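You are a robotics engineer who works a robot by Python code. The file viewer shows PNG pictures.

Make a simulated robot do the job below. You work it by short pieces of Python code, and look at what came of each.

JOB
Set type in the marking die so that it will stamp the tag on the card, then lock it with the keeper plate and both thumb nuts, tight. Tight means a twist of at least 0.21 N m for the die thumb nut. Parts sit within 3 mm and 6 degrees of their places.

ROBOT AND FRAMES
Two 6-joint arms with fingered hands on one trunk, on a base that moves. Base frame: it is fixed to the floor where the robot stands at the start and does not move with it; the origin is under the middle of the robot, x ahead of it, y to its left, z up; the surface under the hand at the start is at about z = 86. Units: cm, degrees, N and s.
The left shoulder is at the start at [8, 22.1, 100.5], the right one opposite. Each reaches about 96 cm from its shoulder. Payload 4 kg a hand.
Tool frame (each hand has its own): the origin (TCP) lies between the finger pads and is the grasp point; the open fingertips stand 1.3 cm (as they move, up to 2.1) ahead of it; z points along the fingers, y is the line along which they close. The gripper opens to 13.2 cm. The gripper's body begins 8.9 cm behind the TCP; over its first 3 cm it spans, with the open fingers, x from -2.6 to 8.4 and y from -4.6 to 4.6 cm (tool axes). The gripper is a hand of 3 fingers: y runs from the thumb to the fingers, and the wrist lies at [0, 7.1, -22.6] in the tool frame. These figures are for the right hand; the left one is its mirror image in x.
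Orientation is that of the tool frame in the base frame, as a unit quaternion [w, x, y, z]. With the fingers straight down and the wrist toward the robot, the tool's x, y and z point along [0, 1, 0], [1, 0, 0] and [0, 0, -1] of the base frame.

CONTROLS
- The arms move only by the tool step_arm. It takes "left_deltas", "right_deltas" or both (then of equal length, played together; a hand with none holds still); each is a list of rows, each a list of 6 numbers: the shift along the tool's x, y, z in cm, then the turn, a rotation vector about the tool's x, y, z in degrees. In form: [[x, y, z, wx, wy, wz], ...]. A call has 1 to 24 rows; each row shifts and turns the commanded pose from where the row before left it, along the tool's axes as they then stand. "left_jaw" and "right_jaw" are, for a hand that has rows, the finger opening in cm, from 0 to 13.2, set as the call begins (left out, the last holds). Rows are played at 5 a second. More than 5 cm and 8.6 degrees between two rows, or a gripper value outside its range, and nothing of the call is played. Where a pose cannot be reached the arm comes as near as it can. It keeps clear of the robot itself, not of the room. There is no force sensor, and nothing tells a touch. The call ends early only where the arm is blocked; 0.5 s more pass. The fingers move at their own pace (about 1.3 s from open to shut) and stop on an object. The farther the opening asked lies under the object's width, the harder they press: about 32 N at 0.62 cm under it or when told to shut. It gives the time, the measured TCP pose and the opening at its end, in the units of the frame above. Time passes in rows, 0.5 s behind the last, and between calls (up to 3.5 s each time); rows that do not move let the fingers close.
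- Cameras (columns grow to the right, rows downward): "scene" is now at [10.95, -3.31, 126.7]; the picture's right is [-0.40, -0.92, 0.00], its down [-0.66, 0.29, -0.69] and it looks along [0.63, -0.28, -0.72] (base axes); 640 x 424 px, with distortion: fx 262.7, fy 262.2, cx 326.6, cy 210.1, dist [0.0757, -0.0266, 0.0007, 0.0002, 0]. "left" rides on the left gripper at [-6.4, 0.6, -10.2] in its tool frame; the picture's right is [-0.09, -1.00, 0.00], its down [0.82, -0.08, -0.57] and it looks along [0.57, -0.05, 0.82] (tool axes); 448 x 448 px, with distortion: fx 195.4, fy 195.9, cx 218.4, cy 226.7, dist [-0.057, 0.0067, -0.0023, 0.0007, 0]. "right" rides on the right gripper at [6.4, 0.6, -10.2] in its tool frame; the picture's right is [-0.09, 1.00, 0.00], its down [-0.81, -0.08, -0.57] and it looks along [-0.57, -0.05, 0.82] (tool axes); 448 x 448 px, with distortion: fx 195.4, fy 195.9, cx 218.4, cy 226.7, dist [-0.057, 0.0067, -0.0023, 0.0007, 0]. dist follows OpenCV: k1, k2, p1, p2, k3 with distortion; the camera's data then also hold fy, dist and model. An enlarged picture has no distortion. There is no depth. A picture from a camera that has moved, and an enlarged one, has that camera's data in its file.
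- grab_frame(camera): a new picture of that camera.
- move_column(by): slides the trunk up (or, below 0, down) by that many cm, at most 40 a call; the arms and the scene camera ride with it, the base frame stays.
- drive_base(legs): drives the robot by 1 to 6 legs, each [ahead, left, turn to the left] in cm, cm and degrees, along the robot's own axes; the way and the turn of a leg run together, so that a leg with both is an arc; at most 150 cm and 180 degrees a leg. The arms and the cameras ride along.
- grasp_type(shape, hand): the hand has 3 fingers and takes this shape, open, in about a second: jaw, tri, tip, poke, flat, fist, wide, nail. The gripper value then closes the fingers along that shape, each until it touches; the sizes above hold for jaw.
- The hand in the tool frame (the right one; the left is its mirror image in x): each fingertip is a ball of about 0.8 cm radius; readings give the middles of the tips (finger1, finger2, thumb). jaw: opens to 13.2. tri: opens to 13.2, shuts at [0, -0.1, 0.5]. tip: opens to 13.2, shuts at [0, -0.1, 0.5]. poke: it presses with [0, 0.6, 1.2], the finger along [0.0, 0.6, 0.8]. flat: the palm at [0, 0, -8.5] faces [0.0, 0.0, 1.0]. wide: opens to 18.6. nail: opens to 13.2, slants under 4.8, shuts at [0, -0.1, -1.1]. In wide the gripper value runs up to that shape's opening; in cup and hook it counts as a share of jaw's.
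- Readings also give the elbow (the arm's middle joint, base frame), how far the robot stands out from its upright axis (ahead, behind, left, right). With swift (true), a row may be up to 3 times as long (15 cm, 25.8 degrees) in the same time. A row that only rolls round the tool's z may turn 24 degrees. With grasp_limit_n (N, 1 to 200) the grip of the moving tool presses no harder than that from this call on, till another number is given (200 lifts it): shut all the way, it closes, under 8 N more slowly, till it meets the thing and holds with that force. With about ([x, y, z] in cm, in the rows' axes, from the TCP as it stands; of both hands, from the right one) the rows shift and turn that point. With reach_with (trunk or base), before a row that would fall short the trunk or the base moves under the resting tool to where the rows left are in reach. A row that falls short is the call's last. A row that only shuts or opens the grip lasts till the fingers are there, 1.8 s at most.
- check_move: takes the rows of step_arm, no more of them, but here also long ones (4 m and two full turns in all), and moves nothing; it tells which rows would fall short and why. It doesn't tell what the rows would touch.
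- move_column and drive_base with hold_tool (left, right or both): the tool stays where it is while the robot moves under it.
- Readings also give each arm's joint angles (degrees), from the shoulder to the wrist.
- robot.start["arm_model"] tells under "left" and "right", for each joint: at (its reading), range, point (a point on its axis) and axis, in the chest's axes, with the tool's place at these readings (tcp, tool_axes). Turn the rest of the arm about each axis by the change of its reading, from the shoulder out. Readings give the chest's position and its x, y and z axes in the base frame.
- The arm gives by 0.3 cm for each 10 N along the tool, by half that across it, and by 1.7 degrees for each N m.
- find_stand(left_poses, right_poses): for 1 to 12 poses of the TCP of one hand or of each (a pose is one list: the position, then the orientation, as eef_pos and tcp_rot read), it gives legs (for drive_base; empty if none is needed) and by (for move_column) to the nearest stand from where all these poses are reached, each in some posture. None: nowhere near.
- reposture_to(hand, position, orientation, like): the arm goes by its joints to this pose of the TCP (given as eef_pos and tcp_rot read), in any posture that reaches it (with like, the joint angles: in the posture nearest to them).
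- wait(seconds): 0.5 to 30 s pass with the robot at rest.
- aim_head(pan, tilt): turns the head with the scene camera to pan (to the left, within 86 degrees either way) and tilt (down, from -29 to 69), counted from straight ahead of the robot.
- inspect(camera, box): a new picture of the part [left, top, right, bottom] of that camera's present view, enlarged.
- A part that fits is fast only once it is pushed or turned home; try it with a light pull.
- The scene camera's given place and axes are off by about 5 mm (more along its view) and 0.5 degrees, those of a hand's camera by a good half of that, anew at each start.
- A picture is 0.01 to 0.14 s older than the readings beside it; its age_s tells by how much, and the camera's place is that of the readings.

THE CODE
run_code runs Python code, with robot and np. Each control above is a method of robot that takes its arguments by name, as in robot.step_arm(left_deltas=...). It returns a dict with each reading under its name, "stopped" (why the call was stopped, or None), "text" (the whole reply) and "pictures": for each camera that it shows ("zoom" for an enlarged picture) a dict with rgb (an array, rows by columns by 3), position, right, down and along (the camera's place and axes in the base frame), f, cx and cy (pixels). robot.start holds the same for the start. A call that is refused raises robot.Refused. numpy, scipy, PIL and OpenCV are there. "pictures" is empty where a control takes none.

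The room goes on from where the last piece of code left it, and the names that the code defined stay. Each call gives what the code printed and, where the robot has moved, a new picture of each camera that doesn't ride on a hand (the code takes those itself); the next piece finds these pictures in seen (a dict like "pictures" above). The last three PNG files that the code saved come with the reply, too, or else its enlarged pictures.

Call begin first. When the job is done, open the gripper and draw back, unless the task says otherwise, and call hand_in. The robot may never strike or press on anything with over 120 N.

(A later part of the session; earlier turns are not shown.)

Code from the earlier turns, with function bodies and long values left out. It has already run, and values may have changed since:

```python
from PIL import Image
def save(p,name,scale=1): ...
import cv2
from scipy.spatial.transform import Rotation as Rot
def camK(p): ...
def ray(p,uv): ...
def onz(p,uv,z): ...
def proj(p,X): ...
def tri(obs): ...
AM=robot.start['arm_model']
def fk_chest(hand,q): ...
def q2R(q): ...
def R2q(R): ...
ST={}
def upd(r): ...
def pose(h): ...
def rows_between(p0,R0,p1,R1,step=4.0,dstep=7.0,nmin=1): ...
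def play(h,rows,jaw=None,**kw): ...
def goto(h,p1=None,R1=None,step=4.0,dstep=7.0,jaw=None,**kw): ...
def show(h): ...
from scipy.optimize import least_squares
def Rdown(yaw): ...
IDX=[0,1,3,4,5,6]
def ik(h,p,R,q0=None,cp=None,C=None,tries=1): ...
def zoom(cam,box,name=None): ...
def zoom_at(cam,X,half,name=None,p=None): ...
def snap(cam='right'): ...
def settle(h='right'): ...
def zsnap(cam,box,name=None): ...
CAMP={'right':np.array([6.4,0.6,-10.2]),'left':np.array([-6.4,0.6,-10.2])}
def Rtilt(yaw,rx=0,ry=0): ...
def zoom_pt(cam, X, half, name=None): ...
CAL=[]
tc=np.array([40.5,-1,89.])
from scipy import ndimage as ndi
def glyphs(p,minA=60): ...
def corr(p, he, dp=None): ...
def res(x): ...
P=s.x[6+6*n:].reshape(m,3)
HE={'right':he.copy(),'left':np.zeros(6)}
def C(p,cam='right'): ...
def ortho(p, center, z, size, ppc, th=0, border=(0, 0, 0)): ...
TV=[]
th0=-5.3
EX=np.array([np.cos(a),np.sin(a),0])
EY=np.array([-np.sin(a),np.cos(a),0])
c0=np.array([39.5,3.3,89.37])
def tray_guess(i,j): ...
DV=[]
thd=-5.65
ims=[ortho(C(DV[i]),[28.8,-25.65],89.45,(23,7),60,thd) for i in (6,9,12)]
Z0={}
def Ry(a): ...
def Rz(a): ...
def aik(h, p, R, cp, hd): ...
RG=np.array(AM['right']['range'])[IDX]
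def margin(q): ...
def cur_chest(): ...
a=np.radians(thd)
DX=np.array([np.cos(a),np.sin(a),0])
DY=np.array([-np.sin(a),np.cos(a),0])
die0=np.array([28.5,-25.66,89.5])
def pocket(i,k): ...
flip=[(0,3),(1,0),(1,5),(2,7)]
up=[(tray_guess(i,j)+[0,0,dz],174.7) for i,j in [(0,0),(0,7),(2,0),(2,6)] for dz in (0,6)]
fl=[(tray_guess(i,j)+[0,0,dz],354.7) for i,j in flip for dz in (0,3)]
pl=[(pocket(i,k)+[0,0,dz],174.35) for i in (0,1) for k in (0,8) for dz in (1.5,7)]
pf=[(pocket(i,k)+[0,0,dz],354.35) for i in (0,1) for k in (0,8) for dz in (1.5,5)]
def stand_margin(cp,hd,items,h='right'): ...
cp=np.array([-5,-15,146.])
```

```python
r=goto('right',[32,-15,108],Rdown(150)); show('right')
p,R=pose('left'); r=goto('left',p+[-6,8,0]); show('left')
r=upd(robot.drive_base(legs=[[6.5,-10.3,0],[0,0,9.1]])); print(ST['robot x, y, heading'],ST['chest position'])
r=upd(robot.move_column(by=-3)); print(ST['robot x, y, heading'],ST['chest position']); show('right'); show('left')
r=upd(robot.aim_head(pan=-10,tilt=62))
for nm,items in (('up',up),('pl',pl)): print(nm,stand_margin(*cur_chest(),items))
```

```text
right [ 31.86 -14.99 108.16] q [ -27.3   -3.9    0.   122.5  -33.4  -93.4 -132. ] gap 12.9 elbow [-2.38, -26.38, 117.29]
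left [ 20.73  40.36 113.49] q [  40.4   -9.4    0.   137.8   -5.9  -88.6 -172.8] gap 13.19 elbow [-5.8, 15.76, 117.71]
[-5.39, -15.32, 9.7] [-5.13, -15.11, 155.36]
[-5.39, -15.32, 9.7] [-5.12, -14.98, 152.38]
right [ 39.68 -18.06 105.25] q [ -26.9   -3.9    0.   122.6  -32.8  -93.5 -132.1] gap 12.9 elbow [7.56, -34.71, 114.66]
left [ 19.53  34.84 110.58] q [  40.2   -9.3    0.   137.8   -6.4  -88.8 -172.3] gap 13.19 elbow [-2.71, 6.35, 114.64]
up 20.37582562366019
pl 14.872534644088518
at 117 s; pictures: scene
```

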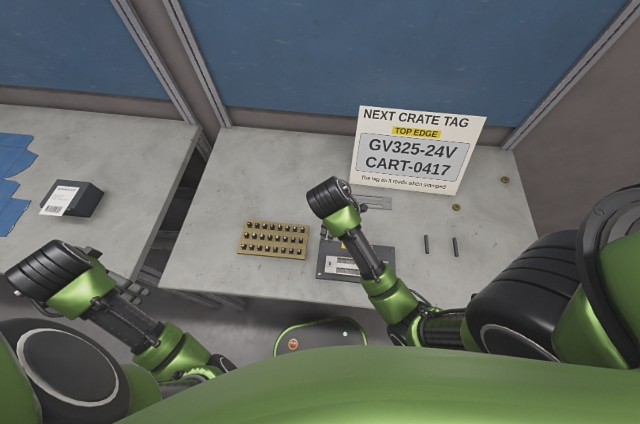

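```python
CMD={}
def sync(h): CMD[h]=pose(h)
sync('right');sync('left')
def mv(h,p1=None,R1=None,step=4.0,dstep=7.0,jaw=None,hold=0,nmin=1,**kw):
    p0,R0=CMD[h]
    p1=p0 if p1 is None else np.array(p1,float); R1=R0 if R1 is None else R1
    rows=rows_between(p0,R0,p1,R1,step,dstep,nmin)+[[0.]*6]*hold
    r=play(h,rows,jaw,**kw)
    CMD[h]=(p1,R1)
    if r.get('stopped'): print(r['text']); sync(h); raise RuntimeError('stopped')
    return r
def err(h):
    p,R=pose(h); return np.r_[p-CMD[h][0],np.degrees(Rot.from_matrix(R@CMD[h][1].T).as_rotvec())]
def locate(p,P,sig=(.07,.07,.07,.06,.06,.06)):
    q=C(p); ob=[]
    for uv,A in glyphs(q):
        X=onz(q,uv,P[:,2].mean())[0]; d=np.linalg.norm(P-X,axis=1)
        if d.min()<0.9: ob.append((d.argmin(),uv))
    f=lambda x: np.r_[np.ravel([(proj(corr(p,HE['right'],x),P[j])[0]-uv)/0.15 for j,uv in ob]),x/np.array(sig)]
    s=least_squares(f,np.zeros(6),loss='soft_l1')
    return s.x,corr(p,HE['right'],s.x),len(ob)
PG=P.copy()
mv('right',[40,0,97],Rdown(174.7),hold=2)
log=[]
for d in [(0,0,0),(0,0,0),(.1,0,0),(.1,0,0),(.1,0,0),(-.1,0,0),(-.1,0,0),(0,.1,0),(0,.1,0),(0,-.1,0),(0,-.1,0),(0,0,-.1),(0,0,-1),(0,0,-1),(0,0,2)]:
    mv('right',CMD['right'][0]+d,hold=2)
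    p=zoom_pt('right',tc,90)
    x,q,nn=locate(p,PG,(1,1,1,.5,.5,.5))
    cc=CMD['right'][0]+CMD['right'][1]@CAMP['right']
    print(d,nn,'meas-cmd',err('right'),'cam-cmd',p['position']-cc,'vis-cmd',p['position']+x[:3]-cc,x[3:])
```

```text
(0, 0, 0) 14 meas-cmd [0.27  0.11  0.07  0.085 0.077 0.032] cam-cmd [ 0.139  0.077 -0.05 ] vis-cmd [0.189 0.097 0.005] [0.037 0.065 0.006]
(0, 0, 0) 14 meas-cmd [0.27  0.11  0.06  0.085 0.077 0.032] cam-cmd [ 0.139  0.087 -0.05 ] vis-cmd [0.19  0.103 0.004] [0.032 0.066 0.006]
(0.1, 0, 0) 14 meas-cmd [0.17  0.11  0.06  0.085 0.077 0.032] cam-cmd [ 0.039  0.087 -0.05 ] vis-cmd [0.092 0.103 0.005] [0.037 0.068 0.007]
(0.1, 0, 0) 14 meas-cmd [0.04  0.13  0.19  0.085 0.077 0.032] cam-cmd [ 0.029  0.177 -0.02 ] vis-cmd [0.096 0.116 0.032] [0.005 0.059 0.015]
(0.1, 0, 0) 14 meas-cmd [0.15  0.11  0.14  0.085 0.077 0.032] cam-cmd [-0.011  0.217  0.11 ] vis-cmd [0.072 0.122 0.061] [-0.008  0.123 -0.039]
(-0.1, 0, 0) 14 meas-cmd [0.03  0.13  0.05  0.085 0.077 0.032] cam-cmd [0.019 0.027 0.14 ] vis-cmd [0.053 0.035 0.103] [ 0.012  0.054 -0.014]
(-0.1, 0, 0) 14 meas-cmd [0.1   0.16  0.18  0.085 0.077 0.032] cam-cmd [-0.031  0.087  0.1  ] vis-cmd [0.013 0.054 0.034] [ 0.008 -0.034 -0.014]
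(0, 0.1, 0) 14 meas-cmd [-0.08   0.16   0.16   0.085  0.077  0.032] cam-cmd [0.019 0.147 0.13 ] vis-cmd [-0.003  0.083  0.068] [-0.071  0.069 -0.063]
(0, 0.1, 0) 14 meas-cmd [0.14  0.18  0.15  0.085 0.077 0.032] cam-cmd [0.139 0.057 0.06 ] vis-cmd [0.081 0.099 0.09 ] [-0.02   0.136  0.045]
(0, -0.1, 0) 14 meas-cmd [0.09  0.02  0.2   0.085 0.077 0.032] cam-cmd [0.119 0.087 0.04 ] vis-cmd [0.047 0.048 0.064] [ 0.093  0.079 -0.072]
(0, -0.1, 0) 14 meas-cmd [0.13  0.03  0.13  0.085 0.077 0.032] cam-cmd [0.079 0.117 0.17 ] vis-cmd [0.037 0.039 0.098] [ 0.016  0.03  -0.1  ]
(0, 0, -0.1) 14 meas-cmd [0.17  0.14  0.22  0.085 0.077 0.032] cam-cmd [ 0.119 -0.013  0.14 ] vis-cmd [0.125 0.06  0.038] [-0.068  0.041 -0.097]
(0, 0, -1) 14 meas-cmd [ 0.06   0.    -0.02   0.085  0.077  0.032] cam-cmd [ 0.019 -0.013  0.11 ] vis-cmd [0.072 0.014 0.004] [0.036 0.072 0.005]
(0, 0, -1) 14 meas-cmd [ 0.24  -0.01   0.23   0.085  0.077  0.032] cam-cmd [ 0.059 -0.013  0.11 ] vis-cmd [0.161 0.053 0.108] [-0.123  0.06   0.018]
(0, 0, 2) 14 meas-cmd [ 0.08   0.     0.14   0.162 -0.007  0.032] cam-cmd [ 0.139 -0.133  0.09 ] vis-cmd [ 0.191 -0.073  0.059] [-0.021  0.111 -0.009]
at 130 s; pictures: scene, 177_zoom.png, 179_zoom.png, 181_zoom.png
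```

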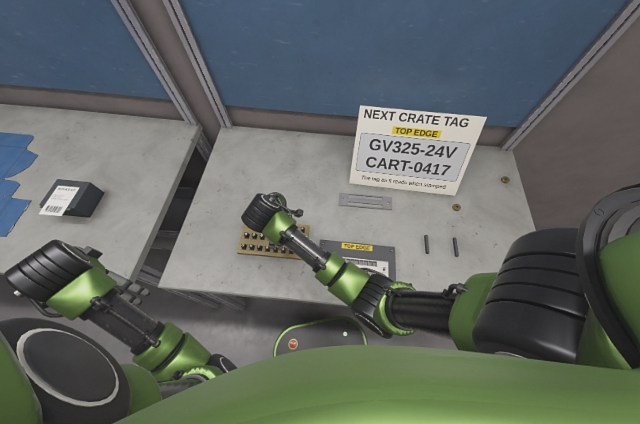

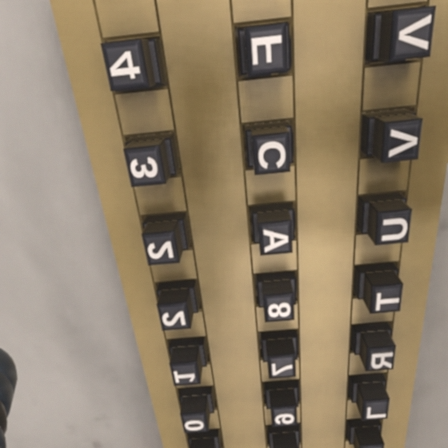

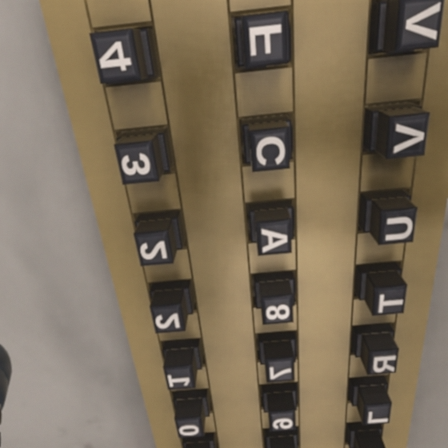

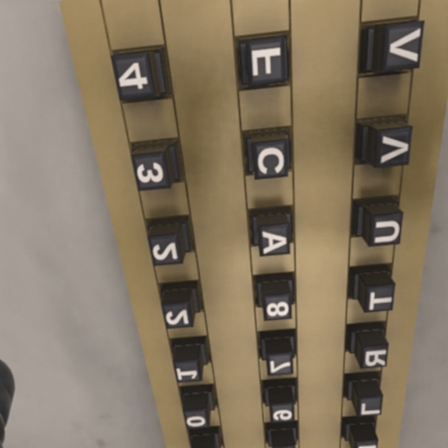

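```python
mv('right',[38,-9,95],jaw=4)
mv('right',[38,-9,92.5],hold=2); print(err('right'))
X=tray_guess(1,7)-[0,0,1]
s1=zoom_pt('right',X,38); 
mv('right',[38,-13,92.5],hold=2); print(err('right'))
s2=zoom_pt('right',X,38)
mv('right',[38,-9,96]); mv('right',[33,-3,96],hold=2)
s3=zoom_pt('right',X,38)
Image.fromarray(np.hstack([cv2.resize(s['rgb'],None,fx=1.5,fy=1.5,interpolation=cv2.INTER_CUBIC) for s in (s1,s2,s3)])).point(lambda v:255*(v/255)**0.6).save('r.png')
```

```text
[-0.1   -0.04   0.05   0.007  0.162 -0.13 ]
[ 0.01   0.12   0.19   0.007  0.162 -0.13 ]
at 135 s; pictures: scene
```

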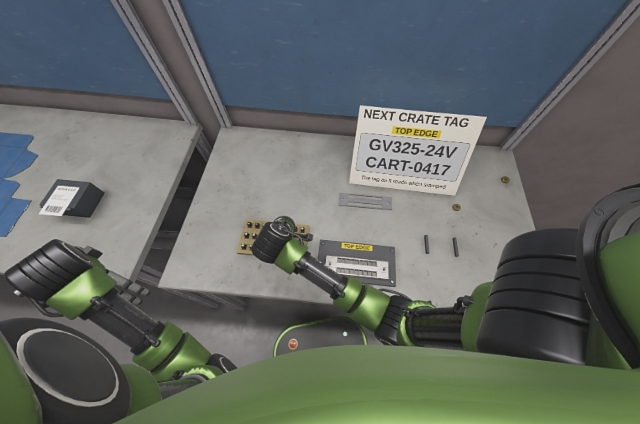

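View /workdir/runs/start0/r.png

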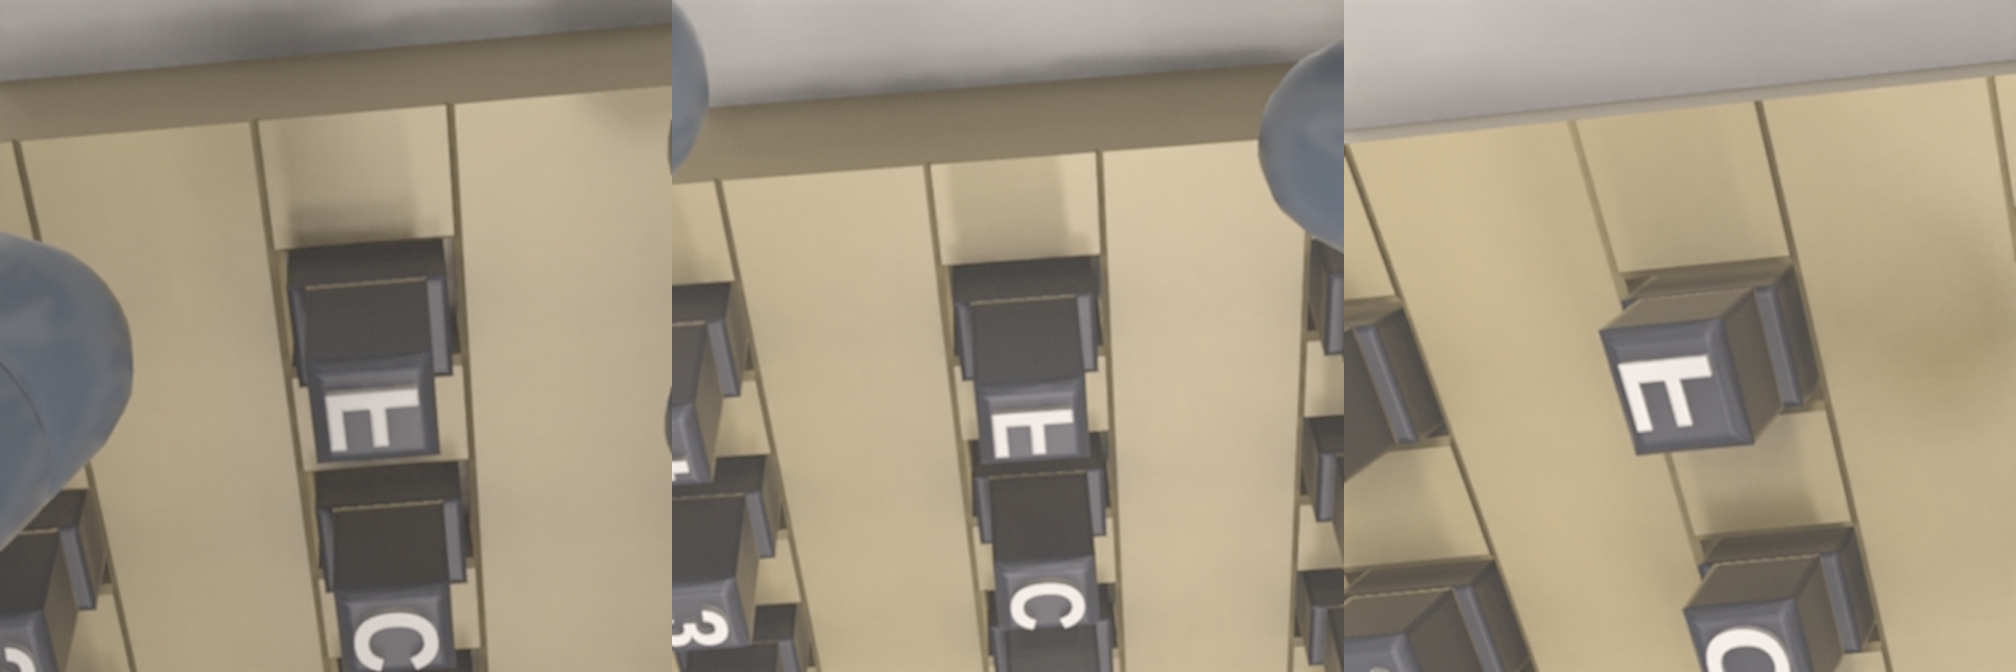

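```python
L=[locate(s,PG)[1] for s in (s1,s2,s3)]
def u15(u,v): return ((u+.5)/1.5-.5,(v+.5)/1.5-.5)
for nm,pts in (('head',[(432,353),(413,375),(378,318)]),('head far',[(309,362),(304,382),(257,330)]),('shoulder',[(445,277),(422,292),(429,282)]),('shoulder far',[(290,288),(283,304),(278,301)]),('tray',[(450,103),(426,151),(413,101)]),('tray2',[(255,121),(256,164),(228,122)])):
    print(nm,tri([(q,u15(*uv)) for q,uv in zip(L,pts)]))
# table height: tray bottom edge in views 1 and 2
for q,uv in ((L[0],(450,42)),(L[1],(426,80))):
    Xe=tri([(qq,u15(*w)) for qq,w in zip(L,[(450,103),(426,151),(413,101)])])[0]
    c,v=ray(q,u15(*uv)); t=((Xe-c)@EY)/(v[0]@EY); print('table',c+t*v[0])
```

```text
head (array([37.832, -6.911, 89.183]), [0.025921347484661943, 0.008009324288000922, 0.025075826008374182])
head far (array([38.99 , -7.044, 89.209]), [0.01924546316295632, 0.016008559981282713, 0.0061079723510424925])
shoulder (array([37.633, -6.929, 87.882]), [0.03187171632256637, 0.004203011059812217, 0.03373524092766617])
shoulder far (array([39.196, -7.075, 87.899]), [0.006732082862688997, 0.0037131155161455823, 0.0031619001271210286])
tray (array([37.325, -8.513, 87.394]), [0.007217182663099541, 0.016915400085867276, 0.014962216026812263])
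tray2 (array([39.2  , -8.695, 87.409]), [0.009767606141831245, 0.00846477087687918, 0.0016123961285090008])
table [37.253 -8.506 85.914]
table [37.226 -8.504 86.014]
at 135 s; pictures: none, as the robot has not moved
```

```python
def glyph_box(q,X,z=89.37,th=th0,ppc=100,size=1.5):
    im=ortho(q,X,z,(size,size),ppc,th).astype(float); b=im[...,2]
    hi=np.percentile(b,97); m=(b>0.72*hi)&((im.max(2)-im.min(2))<0.25*im.max(2))
    lab,n=ndi.label(m); 
    if n==0: return None
    N=b.shape[0]; sz=[(lab==i+1).sum() if not ((lab[0]==i+1).any() or (lab[-1]==i+1).any() or (lab[:,0]==i+1).any() or (lab[:,-1]==i+1).any()) else 0 for i in range(n)]
    if max(sz)<300: return None
    ys,xs=np.nonzero(lab==np.argmax(sz)+1)
    a=np.radians(th); ex=np.array([np.cos(a),np.sin(a),0]); ey=np.array([-np.sin(a),np.cos(a),0])
    f=lambda u,v: np.array([X[0],X[1],z])-ey*(u-(N-1)/2)/ppc-ex*(v-(N-1)/2)/ppc
    return f((xs.min()+xs.max())/2,(ys.min()+ys.max())/2), f(xs.mean(),ys.mean())
ALL=CAL+TV+[s1,s2,s3]
G0=np.array([tray_guess(i,j) for i in range(3) for j in range(8)])
OBS=[]
for k,p in enumerate(ALL):
    q=C(p)
    for uv,A in glyphs(q):
        X=onz(q,uv,89.37)[0]; d=np.linalg.norm(G0-X,axis=1)
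        if d.min()<0.6: OBS.append((k,int(d.argmin()),uv))
print(np.bincount([o[1] for o in OBS]))
n=len(ALL);m=24
def res(x):
    he=x[:6]; dp=x[6:6+6*n].reshape(n,6); P=np.c_[x[7+6*n:].reshape(m,2),np.full(m,x[6+6*n])]
    e=[]
    for k in range(n):
        ob=[o for o in OBS if o[0]==k]
        e.append(((proj(corr(ALL[k],he,dp[k]),P[[o[1] for o in ob]])-np.array([o[2] for o in ob]))/0.15).ravel())
    return np.r_[np.concatenate(e),(dp/[.055,.055,.055,.05,.05,.05]).ravel(),he/.3]
s=least_squares(res,np.r_[HE['right'],np.zeros(6*n),89.37,G0[:,:2].ravel()],loss='soft_l1')
he=s.x[:6]; dpA=s.x[6:6+6*n].reshape(n,6); zt=s.x[6+6*n]; PG=np.c_[s.x[7+6*n:].reshape(m,2),np.full(m,zt)]
print('he',he,np.sqrt(np.diag(np.linalg.inv(s.jac.T@s.jac)))[:6],'z',zt)
HE['right']=he.copy()
HC=np.zeros((24,3))
for j in range(24):
    bs=[glyph_box(corr(ALL[k],he,dpA[k]),PG[j],zt) for k,jj,uv in OBS if jj==j]
    HC[j]=np.median([b[0] for b in bs if b is not None],axis=0)
print(np.c_[(HC-c0)@EX,(HC-c0)@EY].reshape(3,8,2).transpose(2,0,1))
mv('right',HC[22]+[0,0,5],jaw=2.5,hold=3)
p=zoom_pt('right',pose('right')[0]+[0,0,-.5],45); im=p['rgb'].copy(); t,R=pose('right'); q=C(p)
for f in ST['right_fingertips']:
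    X=t+R@f; u,v=proj(q,X)[0]; cv2.circle(im,(int(u),int(v)),int(0.8*q['f']/((X-q['position'])@q['along'])),(255,0,0),1)
print(ST['right_fingertips'],err('right'))
Image.fromarray(im).resize((896,896),Image.BICUBIC).save('r.png')
```

```text
[ 2  3  3 12 12 13 12  6  2  3  3 11 12 13 13  9  3  3  4  7  6  9  5  2]
he [-0.373 -0.24   0.081  0.038  0.025  0.201] [0.042 0.055 0.075 0.042 0.06  0.078] z 89.52439754586572
[[[ 4.213  4.198  4.187  4.168  4.155  4.139  4.122  4.105]
  [ 0.016  0.004 -0.012 -0.029 -0.044 -0.059 -0.074 -0.091]
  [-4.181 -4.195 -4.208 -4.226 -4.24  -4.256 -4.271 -4.289]]

 [[ 9.866  7.071  4.275  1.473 -1.318 -4.117 -6.912 -9.716]
  [ 9.888  7.096  4.298  1.493 -1.298 -4.1   -6.897 -9.694]
  [ 9.912  7.113  4.317  1.503 -1.28  -4.077 -6.873 -9.665]]]
[[1.25, 2.04, 0.54], [-1.25, 1.96, 0.43], [0.01, -2.1, 0.4]] [ 0.148 -0.061 -0.034  0.007  0.162 -0.13 ]
at 136 s; pictures: scene, r.png
```

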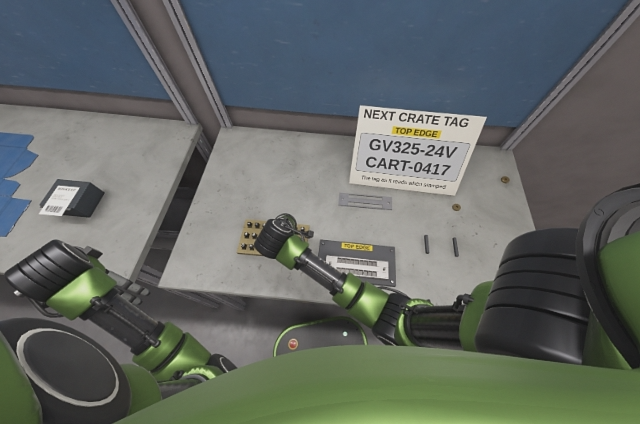

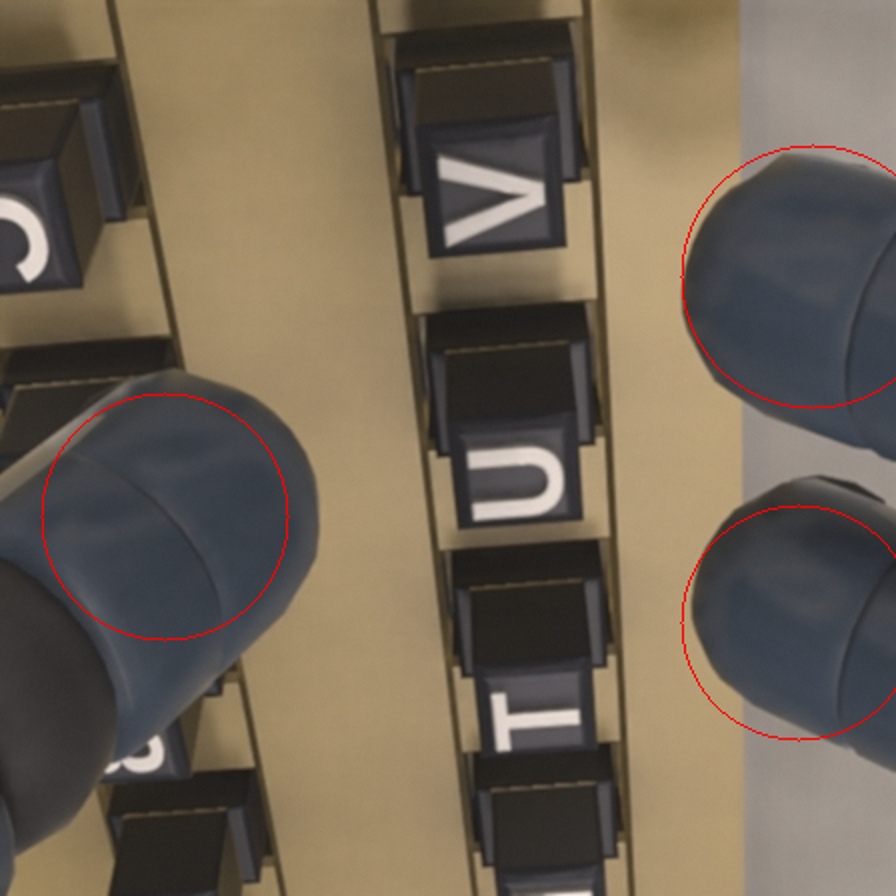

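```python
pics=ALL+DV
MP=np.mean([p['tcp'][1].T@(p['position']-p['tcp'][0]) for p in pics],axis=0)
MR=Rot.from_matrix([p['tcp'][1].T@np.array([p['right'],p['down'],p['along']]).T for p in pics]).mean().as_matrix()
print(MP,MR)
MP=(MP+CAMP['right'])/2
CT_p=MP+MR@HE['right'][:3]; CT_R=MR@Rot.from_rotvec(np.radians(HE['right'][3:])).as_matrix()
def tcp_from_cam(q):
    Rc=np.array([q['right'],q['down'],q['along']]).T; R=Rc@CT_R.T
    return q['position']-R@CT_p,R
th0=-5.62; a=np.radians(th0); EX=np.array([np.cos(a),np.sin(a),0]); EY=np.array([-np.sin(a),np.cos(a),0])
YAW=180+th0
present=np.ones(24,bool)
def tray_fix():
    p=zoom_pt('right',CMD['right'][0]-[0,0,3],85)
    x,q,nn=locate(p,PG[present]); t,R=tcp_from_cam(q)
    return t-CMD['right'][0],np.degrees(Rot.from_matrix(R@CMD['right'][1].T).as_rotvec()),nn
def look(name='r.png',half=36,dz=1.2,g=0.7,scale=2):
    t,R=CMD['right']; p=zoom_pt('right',t+R@[0,0,dz],half)
    if name: Image.fromarray((255*(p['rgb']/255.)**g).astype(np.uint8)).resize((int(448*scale),)*2,Image.BICUBIC).save(name)
    return p
j=22
tgt=HC[j]+EX*0.03; tgt[2]=89.47
mv('right',tgt+[0,0,2.2],Rdown(YAW),hold=2)
e,er,nn=tray_fix(); print(e,er,nn)
mv('right',tgt-e,step=1.0,hold=2)
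e2,er,nn=tray_fix(); print(CMD['right'][0]+e2-tgt,er,nn)
pa=look('a.png')
```

```text
[  6.379   0.618 -10.212] [[-0.092 -0.815 -0.573]
 [ 0.996 -0.075 -0.053]
 [ 0.    -0.575  0.818]]
[0.148 0.017 0.015] [0.01  0.134 0.251] 7
[-0.093  0.119  0.   ] [0.058 0.125 0.413] 4
at 138 s; pictures: scene, a.png
```

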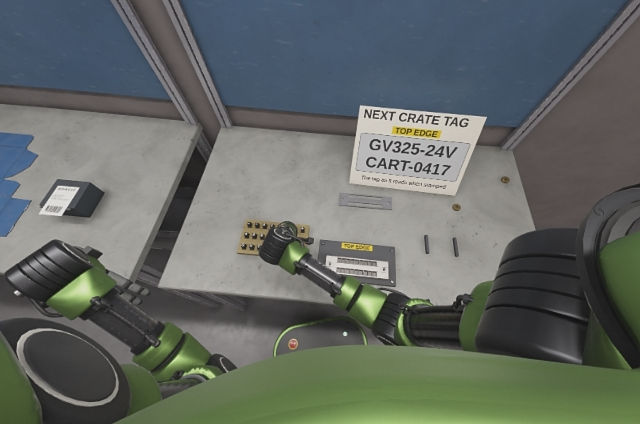

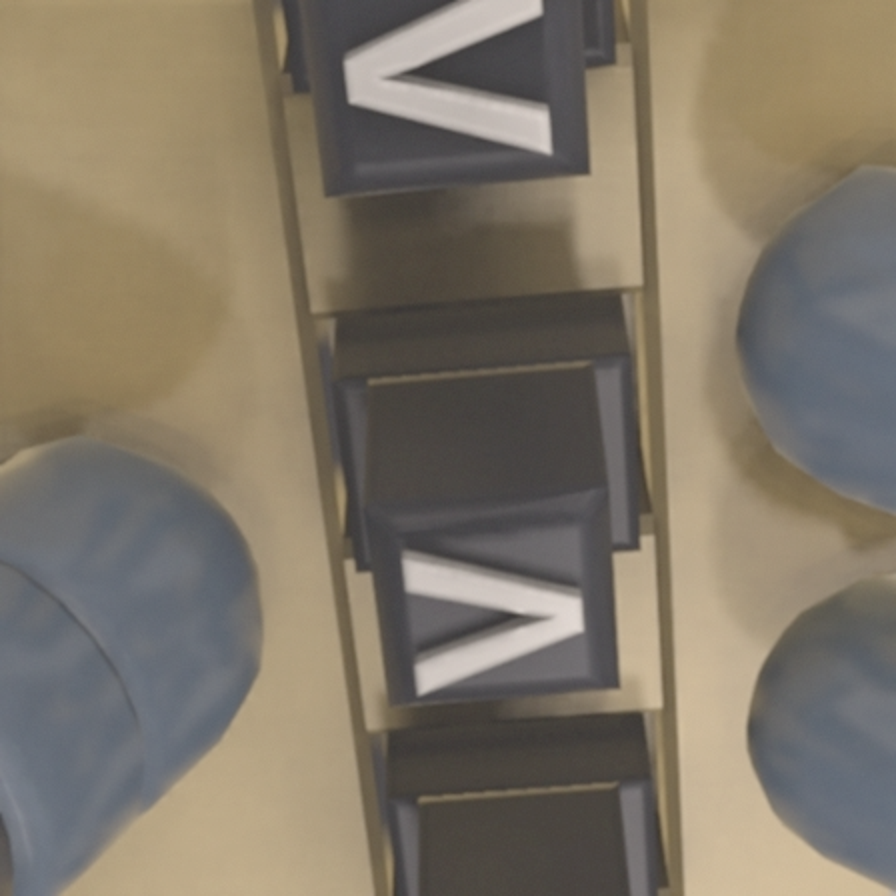

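```python
mv('right',CMD['right'][0]+[0.07,-0.13,0],hold=2)
e2,er,nn=tray_fix(); print(CMD['right'][0]+e2-tgt,er,nn)
r=upd(robot.step_arm(right_deltas=[[0]*6],right_jaw=0,grasp_limit_n=7)); print(r['text'])
r=upd(robot.wait(seconds=1)); print(ST['right_finger_gap'],ST['right_fingertips'])
pb=look('b.png')
```

```text
[ 0.026 -0.037  0.076] [0.017 0.106 0.312] 5
clock: 139.8
left_eef_pos: [19.51, 34.97, 110.37]
left_tcp_rot: [0.001, 0.966, -0.259, -0.001]
left_finger_gap: 13.19
left_shape: jaw
left_fingertips: [[-1.23, 7.42, 0.54], [1.17, 7.41, 0.54], [0.0, -7.48, 0.35]]
left_joint angles: [40.3, -9.4, 0.0, 137.6, -6.3, -88.5, -172.3]
left_elbow: [-2.64, 6.0, 114.89]
right_eef_pos: [34.68, -3.18, 89.61]
right_tcp_rot: [-0.001, -0.673, 0.74, 0.001]
right_finger_gap: 0.48
right_shape: jaw
right_fingertips: [[1.15, 0.8, 0.56], [-1.19, 1.16, 0.6], [0.01, -1.01, 0.38]]
right_joint angles: [-47.2, 1.6, 0.0, 89.9, -36.3, -73.9, -112.7]
right_elbow: [8.74, -31.08, 115.08]
right joints allow a turn about the tool's z of: [70.0, -40.0]
trunk travel left (down, up): [-77.6, 6.4]
robot x, y, heading: [-5.39, -15.32, 9.7]
stands out: [47.3, 29.0, 52.2, 32.1]
chest position: [-5.14, -15.02, 152.33]
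chest axes: [[0.985, 0.1723, -0.0014], [-0.1723, 0.985, -0.0009], [0.0012, 0.0011, 1.0]]
head pan, tilt: [-10.0, 62.0]
0.32 [[1.16, 0.75, 0.45], [-1.19, 1.16, 0.6], [0.01, -1.01, 0.38]]
at 141 s; pictures: scene, b.png
```

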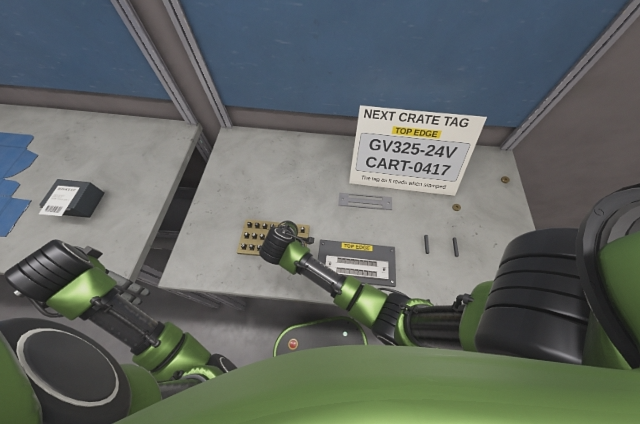

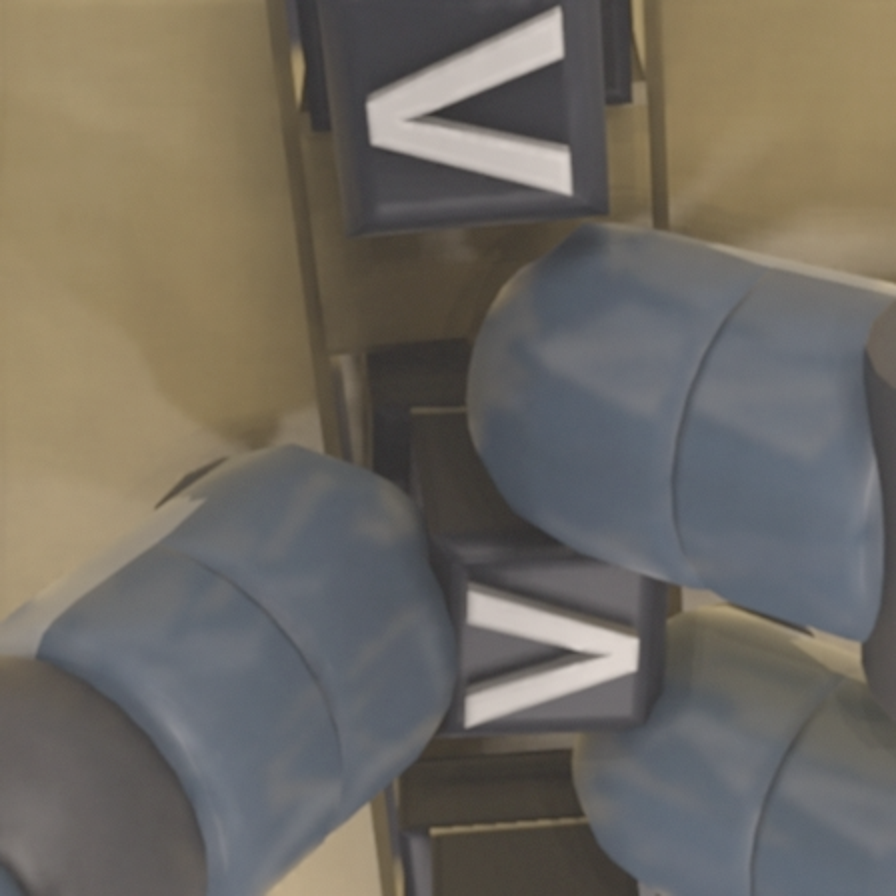

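```python
def jaw(v,lim=200,wait=0.6,h='right'):
    r=upd(robot.step_arm(**{h+'_deltas':[[0]*6],h+'_jaw':float(v)},grasp_limit_n=lim))
    if wait: upd(robot.wait(seconds=wait))
    return ST[h+'_finger_gap'],ST[h+'_fingertips']
def gam(im,g=0.7): return (255*(im/255.)**g).astype(np.uint8)
def sheet(ps,name='r.png',cols=3,scale=1.25,g=0.7):
    ims=[cv2.resize(gam(p['rgb'] if isinstance(p,dict) else p,g),None,fx=scale,fy=scale,interpolation=cv2.INTER_CUBIC) for p in ps]
    while len(ims)%cols: ims.append(np.zeros_like(ims[0]))
    Image.fromarray(np.vstack([np.hstack(ims[i:i+cols]) for i in range(0,len(ims),cols)])).save(name)
ps=[]
for v in (2.2,1.3,0.95):
    print(v,jaw(v)); ps.append(look(None))
sheet(ps)
```

```text
2.2 (2.14, [[1.13, 1.91, 0.46], [-1.22, 1.84, 0.54], [0.01, -2.02, 0.41]])
1.3 (1.25, [[1.14, 1.4, 0.52], [-1.23, 1.41, 0.59], [-0.05, -1.59, 0.47]])
0.95 (1.06, [[1.2, 1.28, 0.5], [-1.14, 1.3, 0.42], [-0.04, -1.45, 0.47]])
at 146 s; pictures: scene, r.png
```

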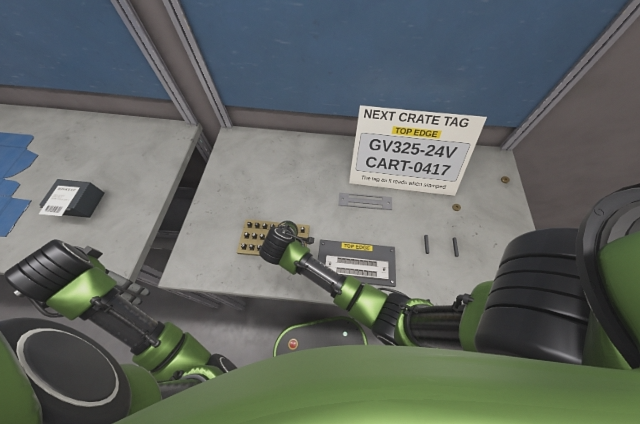

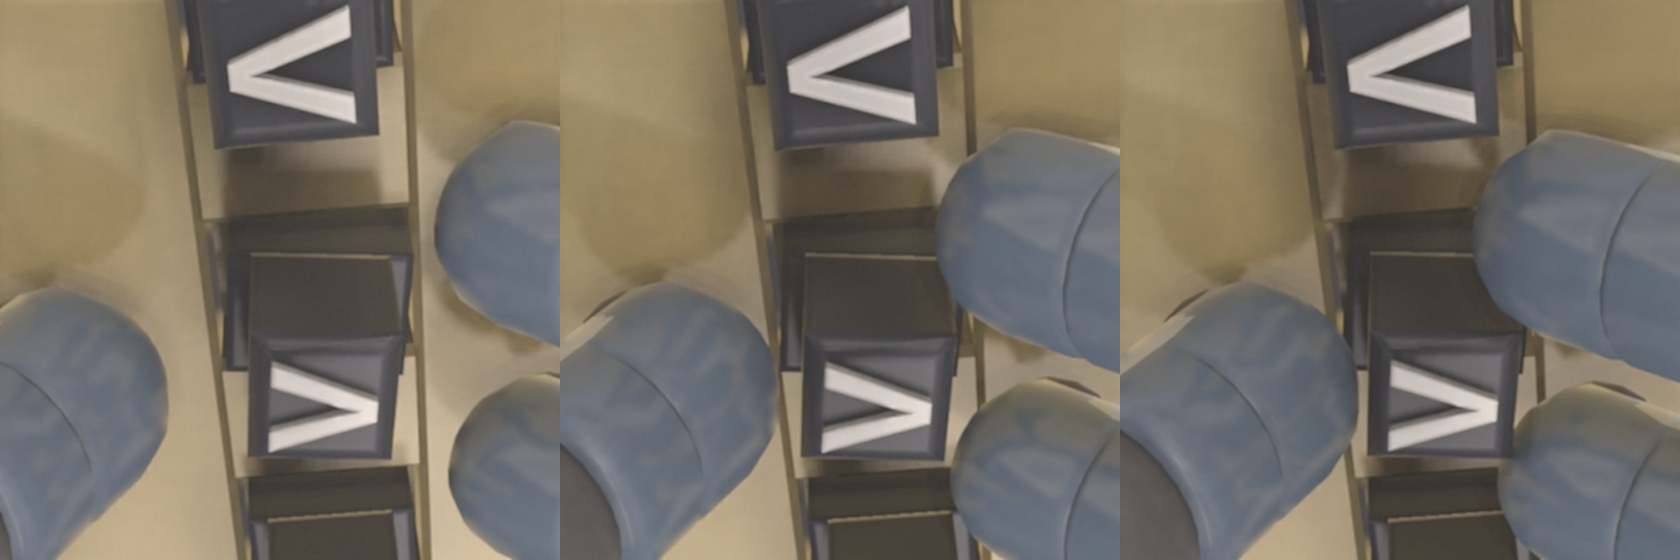

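```python
ps=[]
print(jaw(0.6)); ps.append(look(None))
mv('right',CMD['right'][0]+[0,0,0.6],step=0.3,hold=1); ps.append(look(None)); print(ST['right_finger_gap'],ST['right_fingertips'])
mv('right',CMD['right'][0]+[0,0,1.2],step=0.4,hold=1); ps.append(look(None)); print(ST['right_finger_gap'],ST['right_fingertips'])
sheet(ps)
```

```text
(0.48, [[1.16, 1.11, 0.59], [-1.19, 1.08, 0.48], [-0.04, -1.06, 0.38]])
0.55 [[1.22, 1.1, 0.42], [-1.19, 1.08, 0.48], [0.0, -1.15, 0.41]]
0.49 [[1.22, 1.1, 0.42], [-1.19, 1.08, 0.48], [0.0, -1.15, 0.41]]
at 150 s; pictures: scene, r.png
```

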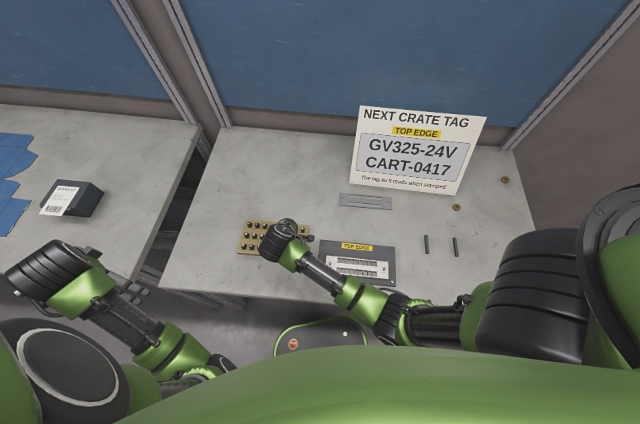

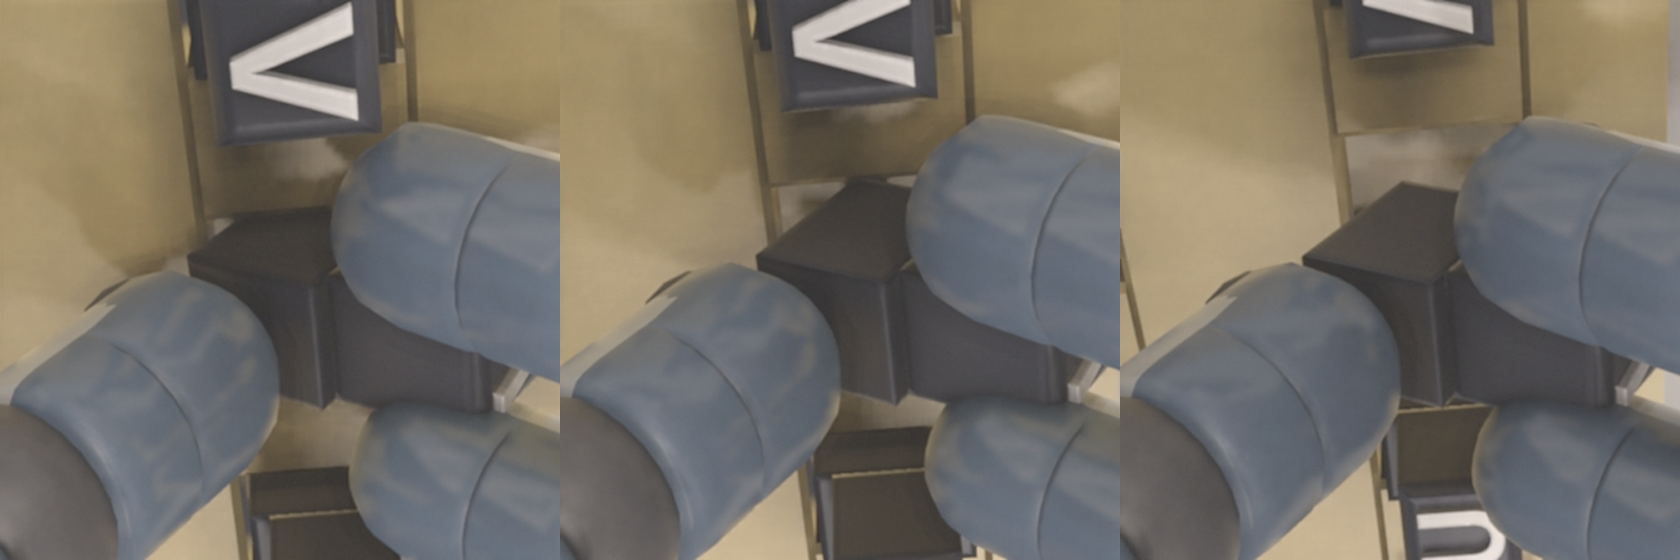

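```python
mv('right',CMD['right'][0]+[0,0,4],step=1.0)
mv('right',[50,-9,95],step=2.0,hold=1); show('right')
sync('left')
def path_check(h,p1,R1,n=8):
    p0,R0=CMD[h]; rv=Rot.from_matrix(R0.T@R1).as_rotvec(); out=[]
    for t in np.linspace(0,1,n+1):
        s=aik(h,p0+(np.array(p1)-p0)*t,R0@Rot.from_rotvec(rv*t).as_matrix(),*cur_chest())
        out.append(s[0] if s else np.full(7,np.nan))
    return np.array(out)
print(path_check('left',[30,30,108],Rdown(250)).round(0))
mv('left',[30,30,108],Rdown(250))
print(path_check('left',[48,11,96],Rdown(200)).round(0))
mv('left',[48,11,104],Rdown(200)); mv('left',[48,11,94],hold=2); show('left')
pl1=snap('left'); pl2=zoom_pt('left',CMD['right'][0]+[0,0,0.3],38)
sheet([pl1,pl2],cols=2,scale=1.9)
```

```text
right [50.01 -8.98 94.95] q [ -26.7   11.3    0.    87.1  -27.7  -68.7 -134.3] gap 0.61 elbow [15.21, -28.79, 116.46]
[[  41.   -9.    0.  137.   -6.  -88. -172.]
 [  37.   -9.    0.  136.   -9.  -88. -169.]
 [  34.   -8.    0.  135.  -12.  -88. -165.]
 [  31.   -8.    0.  134.  -15.  -88. -162.]
 [  28.   -7.    0.  133.  -17.  -89. -158.]
 [  26.   -6.    0.  131.  -19.  -89. -155.]
 [  23.   -5.    0.  130.  -22.  -90. -152.]
 [  21.   -4.    0.  128.  -24.  -90. -149.]
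 [  18.   -3.    0.  126.  -26.  -91. -146.]]
[[  18.   -3.    0.  126.  -26.  -91. -146.]
 [  14.   -3.    0.  124.  -25.  -88. -146.]
 [  10.   -3.    0.  121.  -24.  -85. -147.]
 [   6.   -2.    0.  118.  -22.  -81. -148.]
 [   2.   -1.    0.  114.  -21.  -78. -149.]
 [  -1.    0.    0.  110.  -20.  -74. -151.]
 [  -4.    2.    0.  105.  -18.  -71. -153.]
 [  -7.    4.    0.  100.  -16.  -67. -155.]
 [  -9.    7.    0.   94.  -14.  -63. -159.]]
left [48.08 10.89 94.09] q [  -9.5    6.6    0.    91.5  -14.6  -60.5 -157.6] gap 13.19 elbow [6.86, 8.2, 115.9]
at 159 s; pictures: scene, r.png
```

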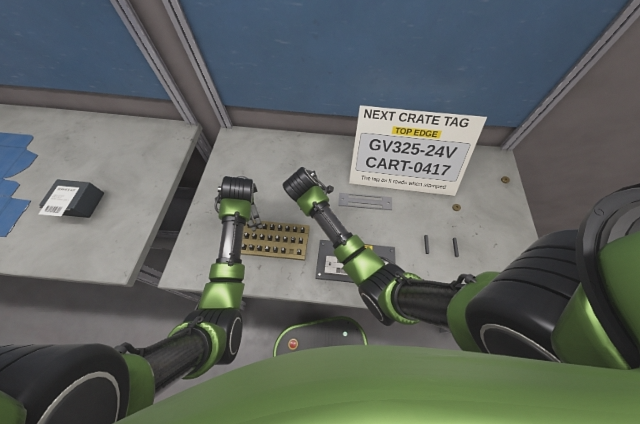

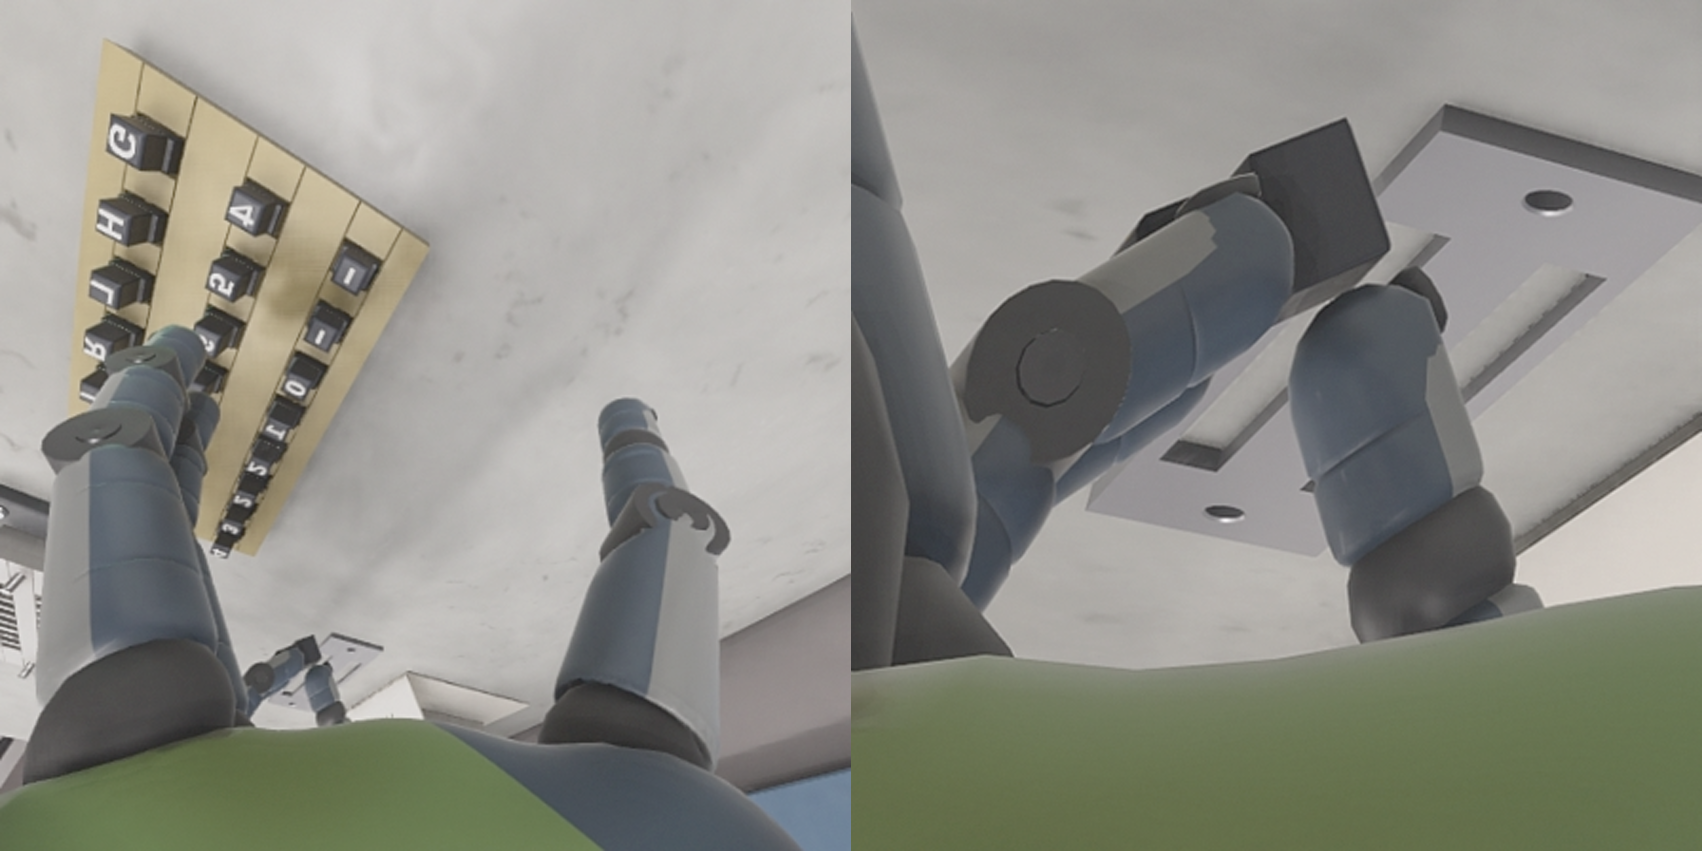

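```python
pr=look(None,half=36,dz=0.8)
mv('left',[50,8,93],Rdown(195),hold=2); show('left')
pl3=zoom_pt('left',CMD['right'][0]+[0,0,-0.3],38)
sheet([pr,pl3],cols=2,scale=2,g=0.55)
```

```text
left [50.07  7.84 93.12] q [ -12.5    9.3    0.    86.6  -13.3  -57.6 -159.2] gap 13.19 elbow [8.56, 7.59, 115.97]
at 160 s; pictures: scene, r.png
```

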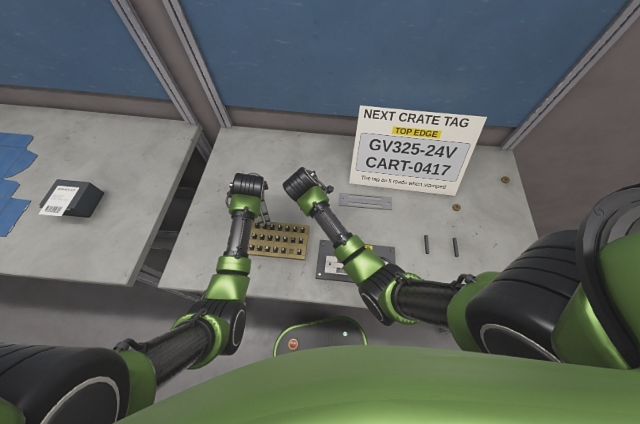

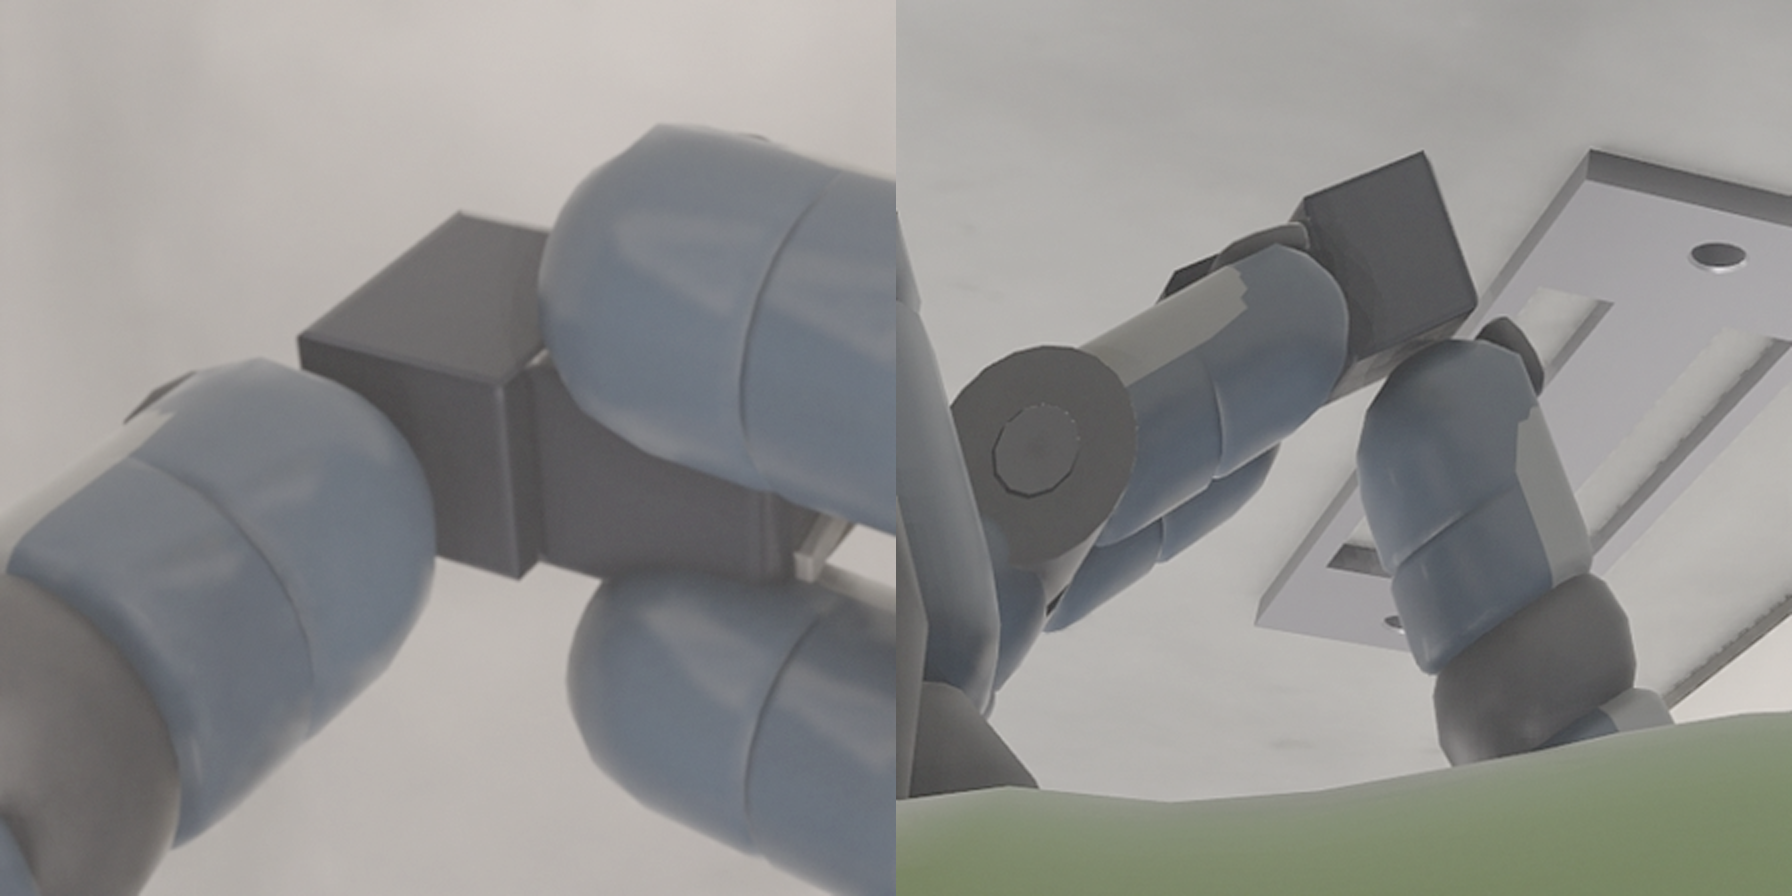

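```python
def toolcam(p):
    q=dict(p); q['position']=CT_p; q['right'],q['down'],q['along']=CT_R.T; return q
def u2(u,v,s=2): return ((u+.5)/s-.5,(v+.5)/s-.5)
qt=toolcam(pr)
# piece frame: x across the rows (1.6), y along the row, z up, origin on the shoulder plane
R0p=np.array([[0,-1,0],[-1,0,0],[0,0,-1.]]).T
def model(Hf): return np.array([[.8,-.6,-Hf],[-.8,-.6,-Hf],[.8,-.6,0],[.8,.6,0],[.6,.6,0]])
uv=np.array([u2(*w) for w in [(297,336),(461,210),(508,380),(524,580),(543,557)]])
def f(x):
    R=Rot.from_rotvec(x[3:6]).as_matrix()@R0p
    return np.r_[(proj(qt,model(x[6])@R.T+x[:3])-uv).ravel(),(x[0]-0)/0.05]
s=least_squares(f,[0,0.3,0.8,1.0,0,0,1.4]); print(s.x[:3],np.degrees(s.x[3:6]),s.x[6],s.fun)
R=Rot.from_rotvec(s.x[3:6]).as_matrix()@R0p; Hf=s.x[6]
cs=np.array([[a*.8,b*.6,c] for a in(1,-1) for b in (1,-1) for c in (0,-Hf)]+[[a*.6,b*.6,1.45] for a in(1,-1) for b in (1,-1)])@R.T+s.x[:3]; print(cs); print(R)
```

```text
[0.021 0.545 1.431] [56.719 -0.053 -0.324] 1.3007665294625859 [ 0.792 -0.971 -0.642  0.258 -0.867  0.644  0.309 -0.952  0.42   1.091  0.421]
[[-0.582  0.109  0.763]
 [-0.587 -0.979  1.477]
 [ 0.618  0.103  0.761]
 [ 0.613 -0.985  1.475]
 [-0.575  0.987  2.101]
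 [-0.58  -0.101  2.815]
 [ 0.625  0.981  2.099]
 [ 0.62  -0.107  2.813]
 [-0.577  1.431  0.135]
 [ 0.623  1.425  0.133]
 [-0.571  2.089  1.138]
 [ 0.629  2.083  1.136]]
[[-0.004 -1.     0.003]
 [-0.549  0.005  0.836]
 [-0.836  0.002 -0.549]]
at 160 s; pictures: none, as the robot has not moved
```

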